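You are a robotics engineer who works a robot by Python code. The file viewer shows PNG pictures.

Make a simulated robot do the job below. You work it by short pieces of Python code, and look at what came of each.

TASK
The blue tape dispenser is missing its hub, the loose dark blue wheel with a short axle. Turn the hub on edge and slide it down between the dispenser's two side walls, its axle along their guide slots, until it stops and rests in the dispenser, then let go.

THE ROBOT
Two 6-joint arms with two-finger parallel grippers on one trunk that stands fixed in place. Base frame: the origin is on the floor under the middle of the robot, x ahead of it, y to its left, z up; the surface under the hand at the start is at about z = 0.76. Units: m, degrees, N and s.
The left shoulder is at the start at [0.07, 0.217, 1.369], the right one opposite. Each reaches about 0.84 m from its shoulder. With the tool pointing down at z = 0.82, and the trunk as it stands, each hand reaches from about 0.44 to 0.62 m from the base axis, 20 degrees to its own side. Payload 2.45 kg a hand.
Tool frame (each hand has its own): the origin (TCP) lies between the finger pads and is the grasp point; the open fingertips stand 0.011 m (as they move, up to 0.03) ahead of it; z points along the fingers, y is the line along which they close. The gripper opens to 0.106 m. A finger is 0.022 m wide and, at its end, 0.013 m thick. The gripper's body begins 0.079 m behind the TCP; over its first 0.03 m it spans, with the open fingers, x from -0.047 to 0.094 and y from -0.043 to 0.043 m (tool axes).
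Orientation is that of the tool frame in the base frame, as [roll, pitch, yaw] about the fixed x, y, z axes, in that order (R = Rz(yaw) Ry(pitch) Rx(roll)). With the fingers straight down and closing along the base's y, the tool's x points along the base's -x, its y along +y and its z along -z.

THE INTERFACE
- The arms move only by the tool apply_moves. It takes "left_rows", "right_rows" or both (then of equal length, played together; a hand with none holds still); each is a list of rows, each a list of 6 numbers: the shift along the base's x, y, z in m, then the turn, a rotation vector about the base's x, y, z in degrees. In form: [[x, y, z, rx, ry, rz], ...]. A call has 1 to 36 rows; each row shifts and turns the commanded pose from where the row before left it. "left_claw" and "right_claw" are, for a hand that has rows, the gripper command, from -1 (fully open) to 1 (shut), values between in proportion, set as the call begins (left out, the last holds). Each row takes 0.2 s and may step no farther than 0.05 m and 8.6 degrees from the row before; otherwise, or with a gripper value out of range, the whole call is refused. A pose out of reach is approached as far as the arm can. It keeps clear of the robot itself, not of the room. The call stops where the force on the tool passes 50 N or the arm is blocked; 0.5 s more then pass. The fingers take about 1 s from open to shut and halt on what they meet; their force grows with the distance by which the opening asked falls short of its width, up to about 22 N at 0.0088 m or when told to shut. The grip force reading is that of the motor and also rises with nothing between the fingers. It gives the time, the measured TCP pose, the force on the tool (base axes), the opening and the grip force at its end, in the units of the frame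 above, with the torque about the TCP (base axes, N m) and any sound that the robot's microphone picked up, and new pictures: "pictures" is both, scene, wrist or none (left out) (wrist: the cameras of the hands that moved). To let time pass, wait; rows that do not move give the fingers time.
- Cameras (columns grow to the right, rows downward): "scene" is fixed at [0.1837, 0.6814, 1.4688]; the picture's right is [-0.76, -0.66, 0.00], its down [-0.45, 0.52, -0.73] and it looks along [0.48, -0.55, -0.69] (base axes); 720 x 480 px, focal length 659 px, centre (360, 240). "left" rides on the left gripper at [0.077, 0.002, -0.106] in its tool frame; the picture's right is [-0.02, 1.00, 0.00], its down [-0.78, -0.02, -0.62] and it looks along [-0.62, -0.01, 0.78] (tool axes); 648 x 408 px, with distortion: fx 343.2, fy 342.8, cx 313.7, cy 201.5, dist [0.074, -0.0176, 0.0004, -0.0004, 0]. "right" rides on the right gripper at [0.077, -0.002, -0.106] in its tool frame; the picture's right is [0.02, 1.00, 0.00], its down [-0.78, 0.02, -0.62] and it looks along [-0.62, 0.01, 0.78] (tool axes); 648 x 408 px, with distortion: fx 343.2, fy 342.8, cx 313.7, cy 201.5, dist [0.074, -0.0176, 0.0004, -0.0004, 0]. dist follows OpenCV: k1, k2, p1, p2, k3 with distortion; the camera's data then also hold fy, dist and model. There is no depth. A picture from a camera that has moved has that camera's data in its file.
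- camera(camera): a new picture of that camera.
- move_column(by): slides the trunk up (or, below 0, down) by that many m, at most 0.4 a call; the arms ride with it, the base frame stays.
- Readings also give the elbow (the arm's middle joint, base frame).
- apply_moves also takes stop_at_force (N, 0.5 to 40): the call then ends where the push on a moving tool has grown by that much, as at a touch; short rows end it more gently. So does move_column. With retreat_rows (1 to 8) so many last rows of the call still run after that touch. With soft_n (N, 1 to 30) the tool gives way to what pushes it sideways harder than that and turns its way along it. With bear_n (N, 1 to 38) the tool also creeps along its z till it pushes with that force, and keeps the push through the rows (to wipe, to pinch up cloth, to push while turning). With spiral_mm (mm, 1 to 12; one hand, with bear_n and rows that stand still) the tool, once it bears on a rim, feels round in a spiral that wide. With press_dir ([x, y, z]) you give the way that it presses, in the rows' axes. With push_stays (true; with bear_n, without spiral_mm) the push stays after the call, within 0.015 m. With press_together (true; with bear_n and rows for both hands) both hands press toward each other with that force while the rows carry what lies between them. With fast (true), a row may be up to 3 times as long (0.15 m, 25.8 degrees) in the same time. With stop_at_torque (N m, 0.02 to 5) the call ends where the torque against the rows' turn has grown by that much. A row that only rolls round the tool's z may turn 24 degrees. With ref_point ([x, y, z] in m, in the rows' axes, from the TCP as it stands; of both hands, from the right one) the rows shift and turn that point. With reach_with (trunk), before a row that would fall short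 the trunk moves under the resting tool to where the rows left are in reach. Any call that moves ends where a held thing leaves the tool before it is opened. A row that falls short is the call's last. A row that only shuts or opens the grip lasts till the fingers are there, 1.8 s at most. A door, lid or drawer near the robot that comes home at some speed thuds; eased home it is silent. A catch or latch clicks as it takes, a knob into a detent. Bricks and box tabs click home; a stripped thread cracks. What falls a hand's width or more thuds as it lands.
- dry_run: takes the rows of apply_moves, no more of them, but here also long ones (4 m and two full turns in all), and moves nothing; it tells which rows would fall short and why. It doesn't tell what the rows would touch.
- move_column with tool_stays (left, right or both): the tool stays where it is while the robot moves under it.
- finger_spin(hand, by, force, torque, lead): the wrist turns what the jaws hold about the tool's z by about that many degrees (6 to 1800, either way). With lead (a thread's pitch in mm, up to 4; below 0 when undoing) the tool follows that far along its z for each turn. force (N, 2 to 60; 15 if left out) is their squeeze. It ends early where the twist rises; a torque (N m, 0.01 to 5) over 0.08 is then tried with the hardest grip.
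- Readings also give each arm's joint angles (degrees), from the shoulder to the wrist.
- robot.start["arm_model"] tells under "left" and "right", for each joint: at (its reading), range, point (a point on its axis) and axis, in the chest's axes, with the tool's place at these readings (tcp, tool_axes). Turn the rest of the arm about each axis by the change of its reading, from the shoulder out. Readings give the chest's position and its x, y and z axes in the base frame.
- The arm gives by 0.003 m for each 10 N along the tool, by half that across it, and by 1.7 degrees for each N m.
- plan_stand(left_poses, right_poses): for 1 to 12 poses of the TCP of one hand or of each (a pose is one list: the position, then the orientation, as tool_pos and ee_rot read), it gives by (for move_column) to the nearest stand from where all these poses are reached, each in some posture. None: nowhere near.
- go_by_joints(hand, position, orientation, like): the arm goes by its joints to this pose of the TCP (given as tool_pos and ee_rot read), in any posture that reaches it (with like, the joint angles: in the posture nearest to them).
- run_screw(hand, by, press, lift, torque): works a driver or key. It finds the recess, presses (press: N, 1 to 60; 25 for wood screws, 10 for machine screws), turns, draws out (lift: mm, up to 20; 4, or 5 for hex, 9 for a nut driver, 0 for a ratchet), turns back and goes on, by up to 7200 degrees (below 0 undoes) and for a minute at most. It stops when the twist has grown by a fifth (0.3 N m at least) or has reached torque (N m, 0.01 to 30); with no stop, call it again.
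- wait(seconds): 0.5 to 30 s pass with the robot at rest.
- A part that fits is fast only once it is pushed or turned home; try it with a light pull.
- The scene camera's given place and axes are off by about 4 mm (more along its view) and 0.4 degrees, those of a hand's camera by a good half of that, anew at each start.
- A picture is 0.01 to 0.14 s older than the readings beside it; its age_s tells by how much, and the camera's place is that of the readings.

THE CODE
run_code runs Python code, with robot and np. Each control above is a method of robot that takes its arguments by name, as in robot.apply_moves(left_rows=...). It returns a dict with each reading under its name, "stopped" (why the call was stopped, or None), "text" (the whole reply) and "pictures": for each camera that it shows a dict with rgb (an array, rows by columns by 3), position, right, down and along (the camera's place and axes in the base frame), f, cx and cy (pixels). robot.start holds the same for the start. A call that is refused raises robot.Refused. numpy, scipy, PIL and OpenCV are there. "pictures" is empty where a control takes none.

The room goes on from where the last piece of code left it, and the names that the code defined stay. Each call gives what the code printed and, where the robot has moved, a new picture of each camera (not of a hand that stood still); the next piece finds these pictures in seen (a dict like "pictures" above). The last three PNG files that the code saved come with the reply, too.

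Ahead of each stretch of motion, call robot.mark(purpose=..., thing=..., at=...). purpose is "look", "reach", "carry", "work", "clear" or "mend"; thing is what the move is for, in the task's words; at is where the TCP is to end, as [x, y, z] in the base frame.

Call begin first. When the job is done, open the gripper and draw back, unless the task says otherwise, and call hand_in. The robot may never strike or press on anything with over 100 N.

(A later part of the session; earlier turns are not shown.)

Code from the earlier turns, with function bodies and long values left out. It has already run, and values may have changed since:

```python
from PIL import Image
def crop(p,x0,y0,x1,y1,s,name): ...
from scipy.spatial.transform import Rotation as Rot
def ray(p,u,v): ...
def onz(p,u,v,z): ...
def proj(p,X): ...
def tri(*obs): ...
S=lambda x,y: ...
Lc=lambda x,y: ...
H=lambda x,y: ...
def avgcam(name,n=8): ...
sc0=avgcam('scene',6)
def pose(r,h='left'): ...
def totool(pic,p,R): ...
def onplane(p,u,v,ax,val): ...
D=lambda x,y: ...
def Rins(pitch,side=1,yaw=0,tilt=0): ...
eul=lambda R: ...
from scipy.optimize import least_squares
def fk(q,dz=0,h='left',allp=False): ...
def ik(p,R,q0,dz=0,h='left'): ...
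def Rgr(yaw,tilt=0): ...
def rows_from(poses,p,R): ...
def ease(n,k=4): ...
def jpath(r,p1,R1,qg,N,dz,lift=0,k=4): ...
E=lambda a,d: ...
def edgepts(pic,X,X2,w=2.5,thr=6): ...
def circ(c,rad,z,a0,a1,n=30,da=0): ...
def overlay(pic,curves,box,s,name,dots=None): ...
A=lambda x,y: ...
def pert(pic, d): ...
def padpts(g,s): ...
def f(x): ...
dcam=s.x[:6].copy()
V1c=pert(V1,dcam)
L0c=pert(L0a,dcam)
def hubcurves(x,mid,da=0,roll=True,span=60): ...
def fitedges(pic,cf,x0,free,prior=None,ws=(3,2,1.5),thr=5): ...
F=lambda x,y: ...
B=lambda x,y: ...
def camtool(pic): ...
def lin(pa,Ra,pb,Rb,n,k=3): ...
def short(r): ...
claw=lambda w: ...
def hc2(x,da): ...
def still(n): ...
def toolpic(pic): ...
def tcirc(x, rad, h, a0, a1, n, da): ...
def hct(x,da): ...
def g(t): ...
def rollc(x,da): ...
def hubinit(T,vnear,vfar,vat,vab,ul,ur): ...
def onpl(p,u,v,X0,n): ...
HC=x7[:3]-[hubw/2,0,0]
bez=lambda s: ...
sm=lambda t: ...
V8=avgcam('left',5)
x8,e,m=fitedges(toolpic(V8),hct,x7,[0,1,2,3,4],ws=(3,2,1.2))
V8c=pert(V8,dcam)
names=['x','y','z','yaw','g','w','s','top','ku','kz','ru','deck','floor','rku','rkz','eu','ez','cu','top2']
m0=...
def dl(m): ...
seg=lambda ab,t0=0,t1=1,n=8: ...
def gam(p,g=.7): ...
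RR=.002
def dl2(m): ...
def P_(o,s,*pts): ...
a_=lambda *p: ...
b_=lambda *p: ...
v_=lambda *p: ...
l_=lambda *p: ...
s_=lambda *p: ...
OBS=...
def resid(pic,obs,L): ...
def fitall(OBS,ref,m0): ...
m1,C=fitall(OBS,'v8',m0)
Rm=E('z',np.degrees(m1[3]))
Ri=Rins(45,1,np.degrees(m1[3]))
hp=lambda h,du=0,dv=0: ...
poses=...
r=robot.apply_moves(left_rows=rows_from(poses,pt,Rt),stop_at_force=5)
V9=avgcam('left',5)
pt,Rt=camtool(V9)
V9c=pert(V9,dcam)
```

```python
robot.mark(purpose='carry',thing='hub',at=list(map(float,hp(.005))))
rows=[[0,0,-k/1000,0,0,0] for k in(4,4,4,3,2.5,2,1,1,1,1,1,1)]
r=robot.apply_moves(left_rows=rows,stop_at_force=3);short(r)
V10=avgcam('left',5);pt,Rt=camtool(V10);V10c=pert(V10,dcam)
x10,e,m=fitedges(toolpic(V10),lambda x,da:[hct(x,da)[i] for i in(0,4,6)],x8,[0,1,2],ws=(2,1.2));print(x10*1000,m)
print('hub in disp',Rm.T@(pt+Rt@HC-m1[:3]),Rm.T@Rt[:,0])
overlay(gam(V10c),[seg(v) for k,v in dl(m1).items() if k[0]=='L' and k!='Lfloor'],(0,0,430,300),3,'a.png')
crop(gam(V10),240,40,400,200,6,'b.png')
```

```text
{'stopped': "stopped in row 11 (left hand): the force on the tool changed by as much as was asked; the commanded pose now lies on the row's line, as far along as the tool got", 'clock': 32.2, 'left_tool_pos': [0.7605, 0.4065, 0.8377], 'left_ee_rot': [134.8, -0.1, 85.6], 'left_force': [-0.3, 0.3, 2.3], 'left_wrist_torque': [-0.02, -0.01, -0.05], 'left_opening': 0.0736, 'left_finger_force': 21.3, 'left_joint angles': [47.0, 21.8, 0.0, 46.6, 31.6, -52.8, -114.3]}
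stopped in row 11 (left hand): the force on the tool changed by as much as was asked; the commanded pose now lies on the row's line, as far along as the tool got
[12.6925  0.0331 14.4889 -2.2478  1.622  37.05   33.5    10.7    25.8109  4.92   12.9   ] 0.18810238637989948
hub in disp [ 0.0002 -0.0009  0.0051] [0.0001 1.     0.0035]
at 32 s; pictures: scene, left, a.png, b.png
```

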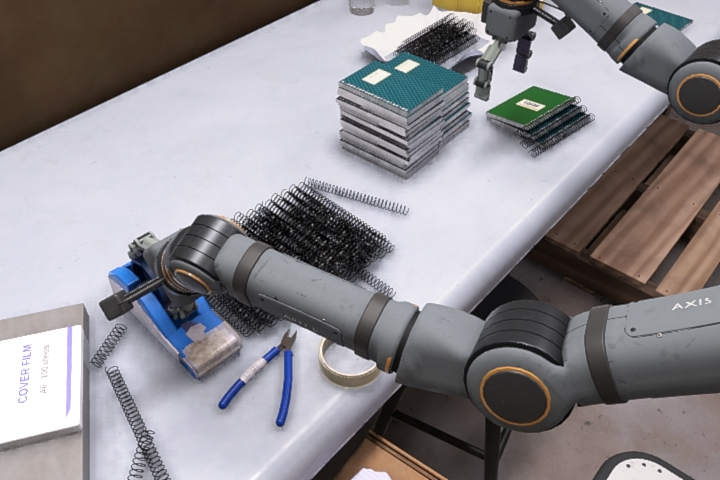

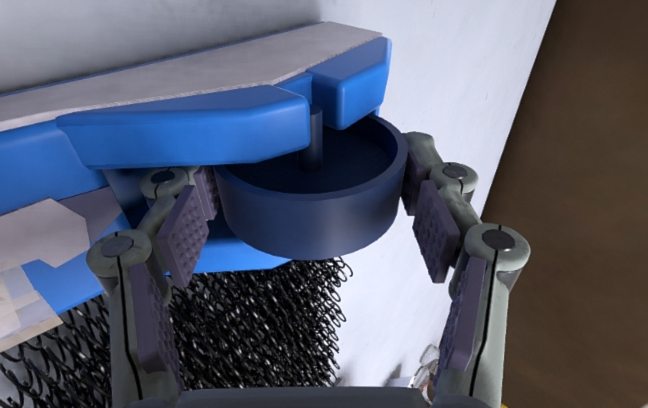

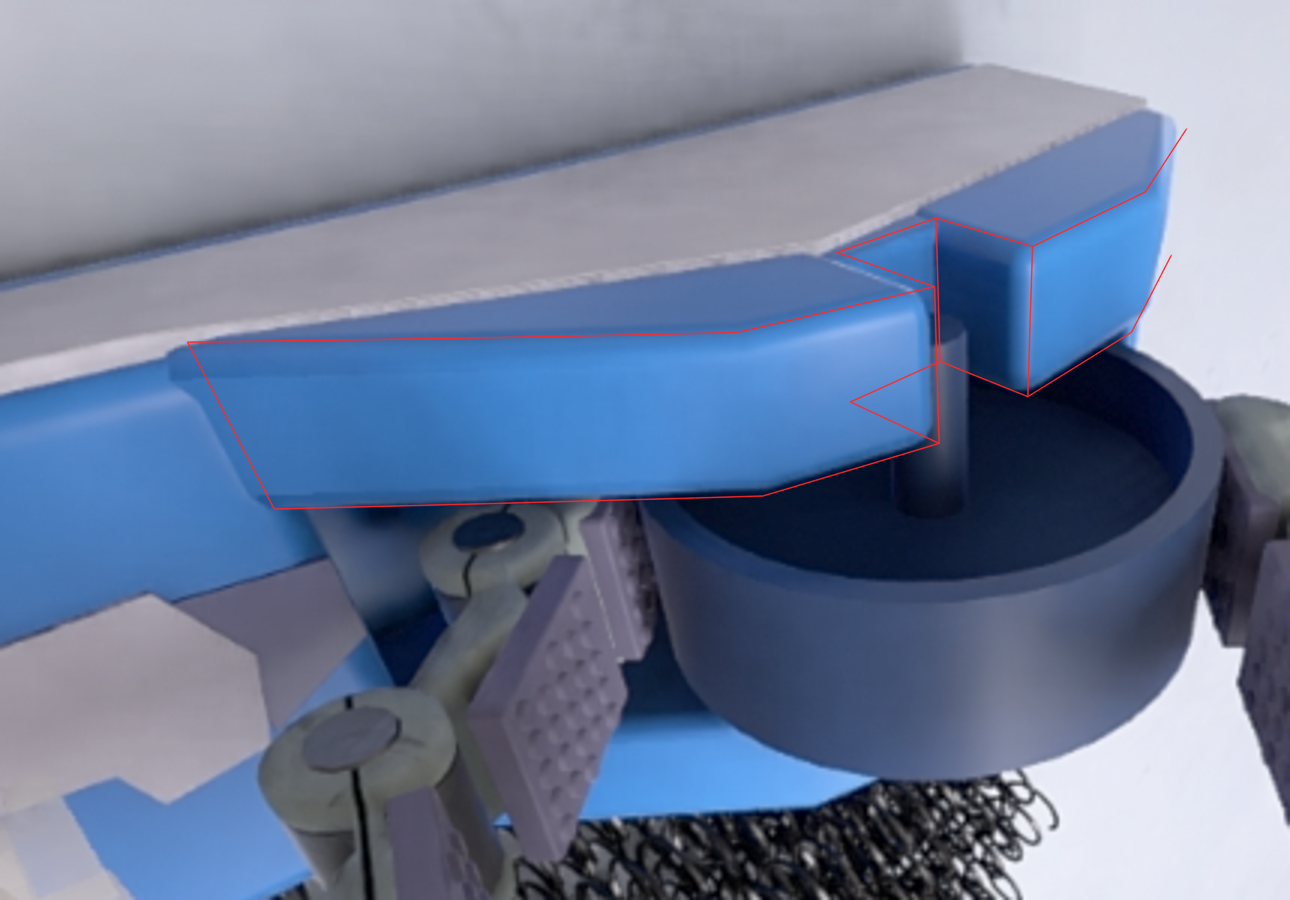

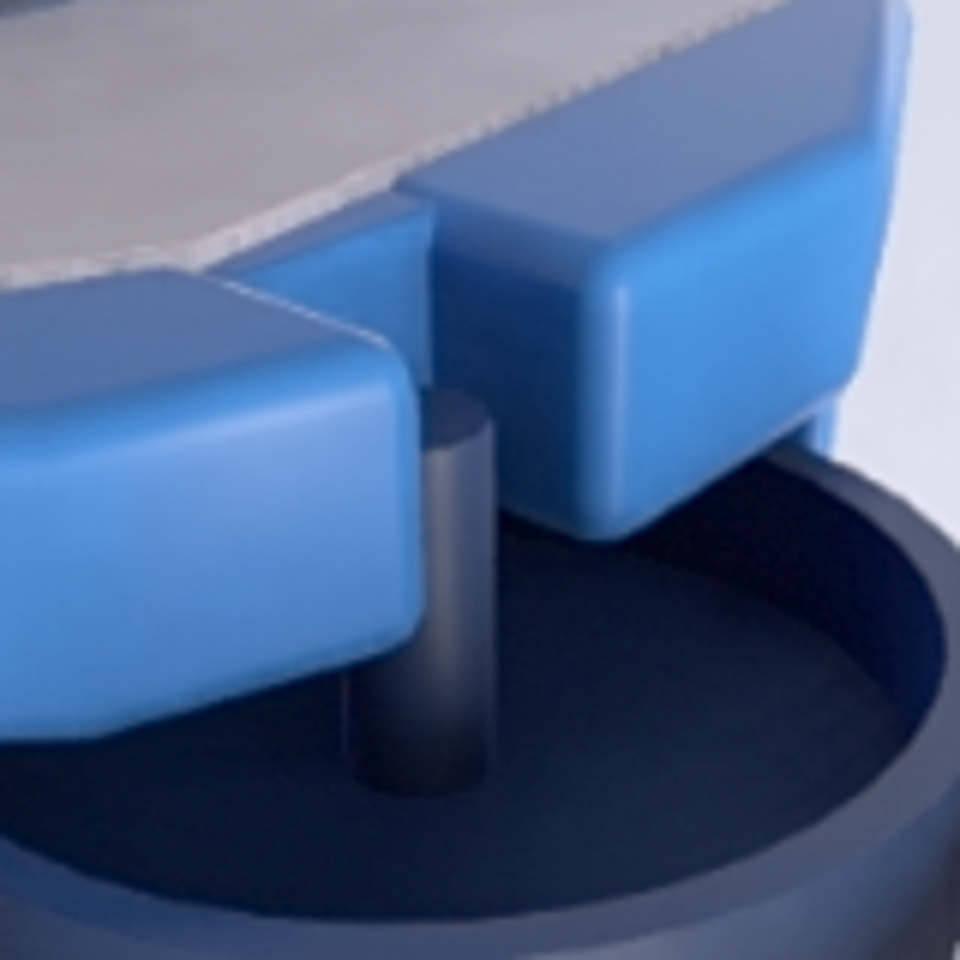

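```python
zt_=Ri[:,2];back=[.003,.009,.018,.03,.045,.06,.075,.09,.103,.114,.122,.127,.13];side=[0,0,0,0,0,0,.004,.013,.028,.046,.062,.074,.08]
poses=[(pt-zt_*b+[0,-s,0],Rt) for b,s in zip(back,side)]
rows=rows_from(poses,pt,Rt)
d=robot.dry_run(left_rows=rows)['text'];print(d)
if 'every row' in d:
    robot.mark(purpose='clear',thing='hub',at=list(map(float,poses[-1][0])))
    r=robot.apply_moves(left_rows=still(1),left_claw=claw(.0805));short(r)
    if r['left_opening']>.078 and np.linalg.norm(r['left_force'])<3:
        r=robot.apply_moves(left_rows=rows);short(r)
    V11=avgcam('left',4);sc11=avgcam('scene',4);V11c=pert(V11,dcam)
    a=np.linspace(0,2*np.pi,80)
    ring=lambda rad,v:m1[:3]+np.c_[rad*np.cos(a),np.full(80,v),.0049+rad*np.sin(a)]@Rm.T
    overlay(gam(V11c),[ring(.03705,.0129),ring(.03705,-.0129),ring(.0049,.0258),ring(.0049,-.0258)],(130,0,450,200),4,'a.png')
    crop(sc11,90,215,260,400,5,'c.png')
```

```text
every row is in reach
{'stopped': None, 'clock': 32.9, 'left_tool_pos': [0.76, 0.4047, 0.8364], 'left_ee_rot': [134.9, 0.0, 85.6], 'left_force': [0.1, 0.0, 0.2], 'left_mean force': [0.1, 0.4, 0.89], 'left_wrist_torque': [-0.01, 0.02, -0.03], 'left_opening': 0.0805, 'left_finger_force': 0.1, 'left_joint angles': [46.9, 21.7, 0.0, 46.6, 31.6, -52.9, -114.3]}
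{'stopped': None, 'clock': 36.0, 'left_tool_pos': [0.6691, 0.3328, 0.9288], 'left_ee_rot': [134.9, -0.1, 85.6], 'left_force': [-0.2, -0.5, 1.0], 'left_wrist_torque': [0.0, -0.01, -0.01], 'left_opening': 0.0805, 'left_finger_force': 0.2, 'left_joint angles': [28.5, 24.8, 0.0, 94.2, 27.3, -77.0, -92.1]}
at 36 s; pictures: scene, left, a.png, c.png
```

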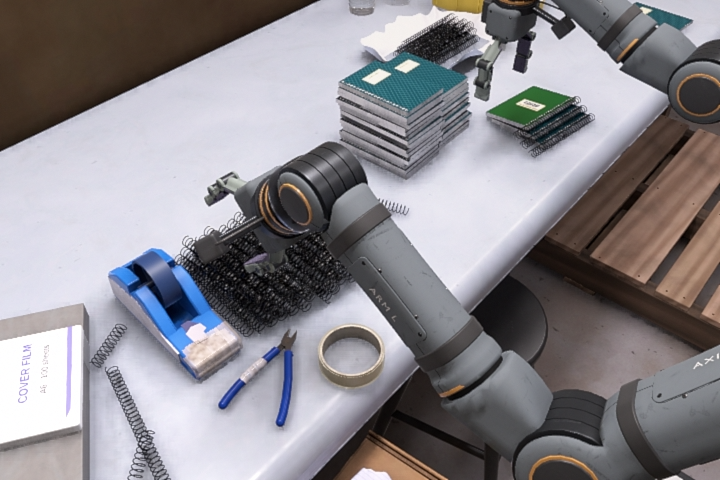

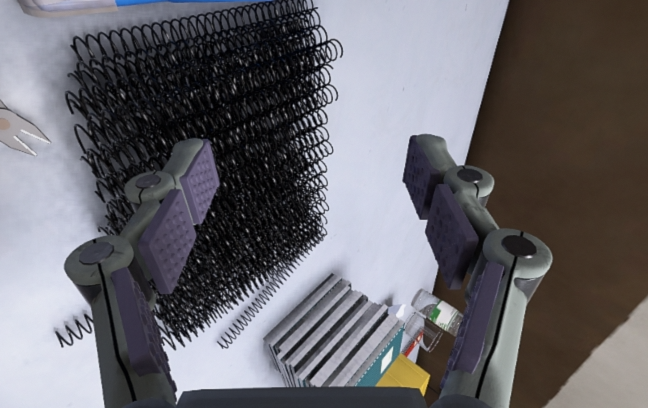

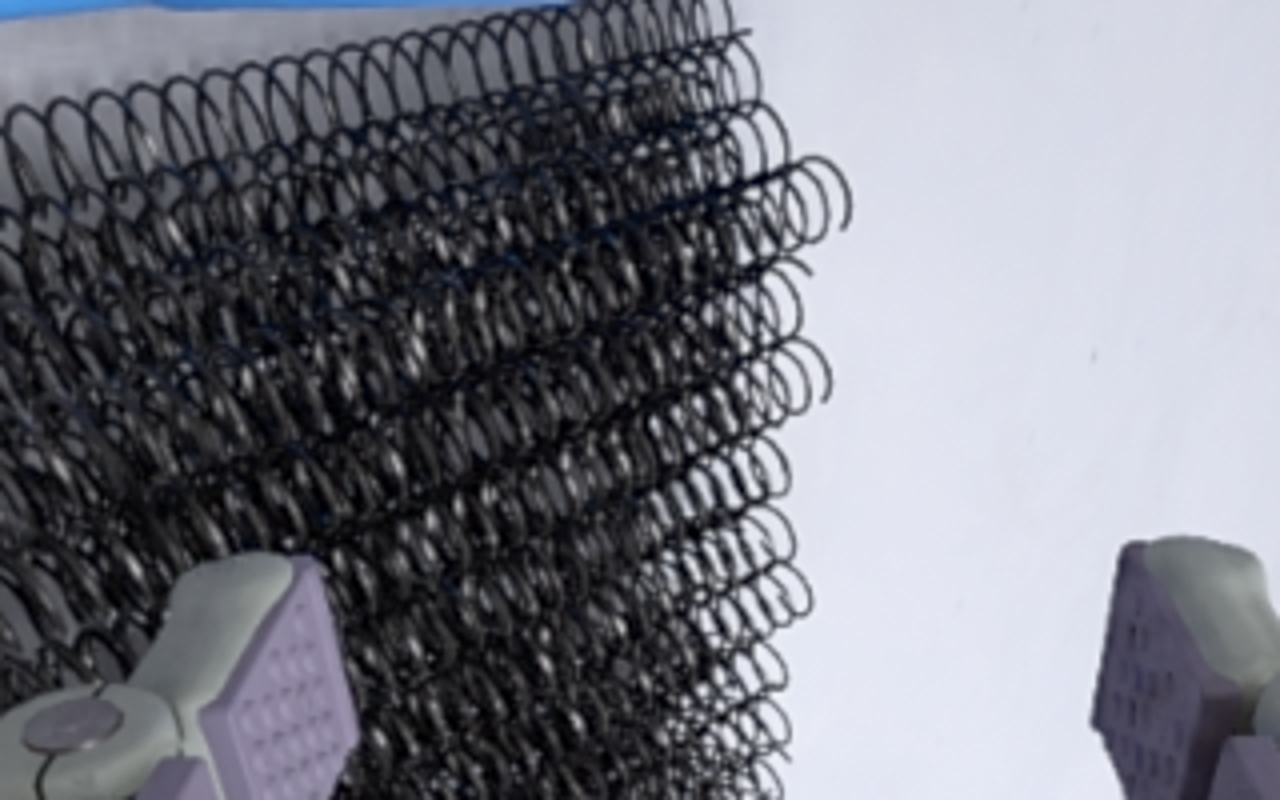

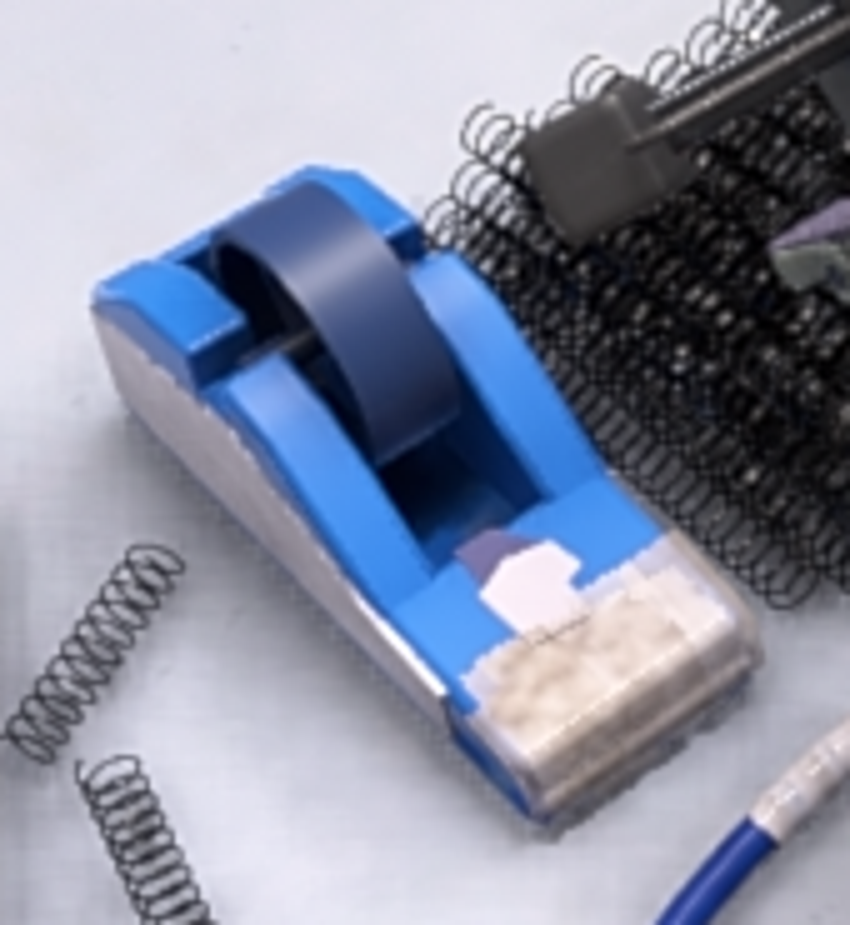

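```python
scc=dict(C['sc']);scc['rgb']=sc11['rgb']
overlay(gam(scc),[ring(.03705,.0129),ring(.03705,-.0129),ring(.0049,.0258),ring(.0049,-.0258)],(100,235,210,335),9,'a.png')
df=np.abs(sc11['rgb'].astype(int)-sc0['rgb']).max(2);Image.fromarray(np.clip(df*3,0,255).astype(np.uint8)).save('b.png')
```

```text
at 36 s; pictures: a.png, b.png
```

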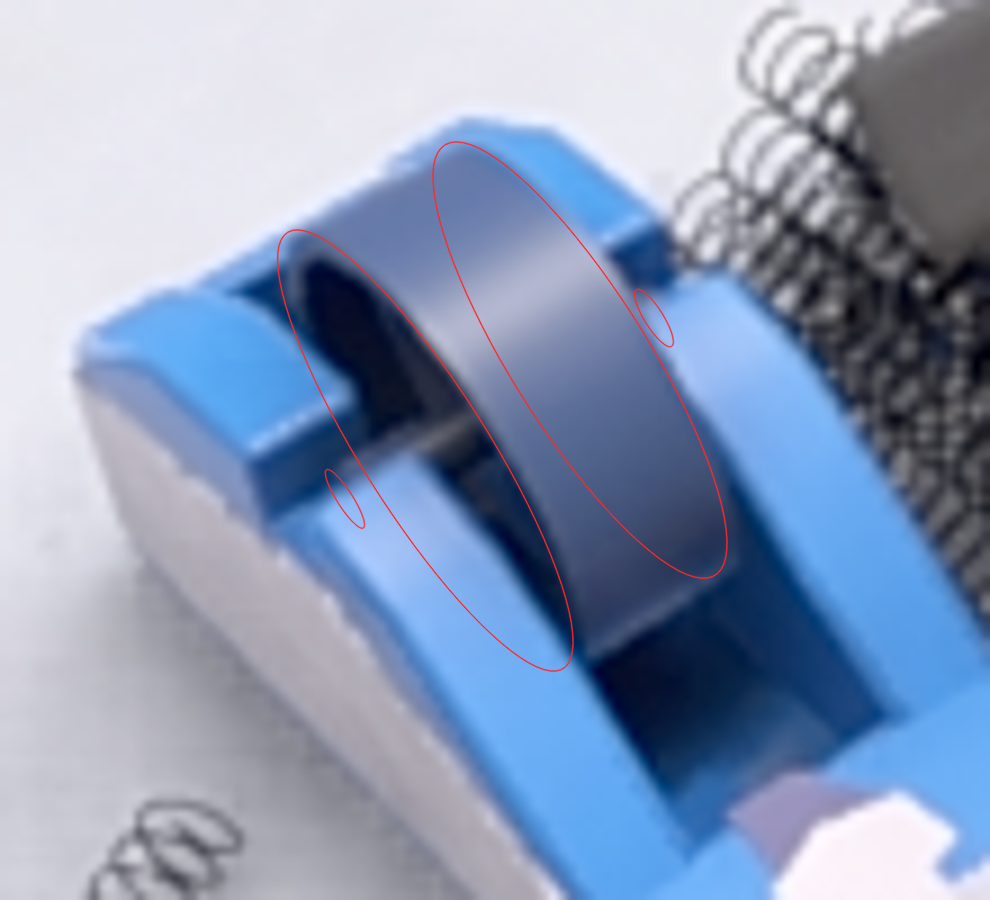

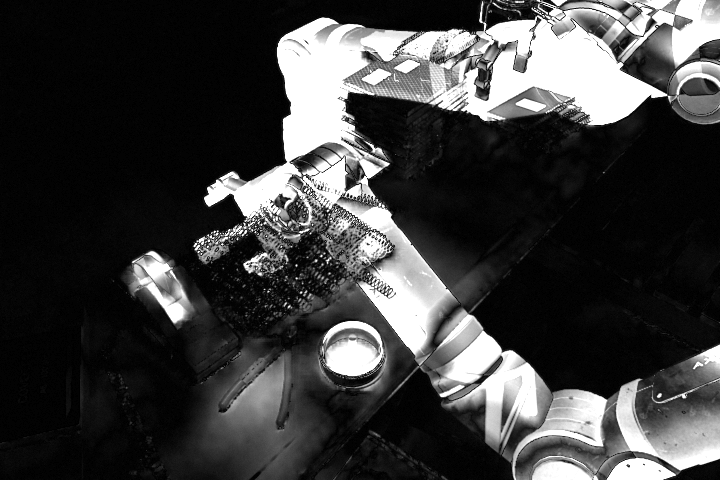

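Request:
hand_in()

```text
Handed in.
```

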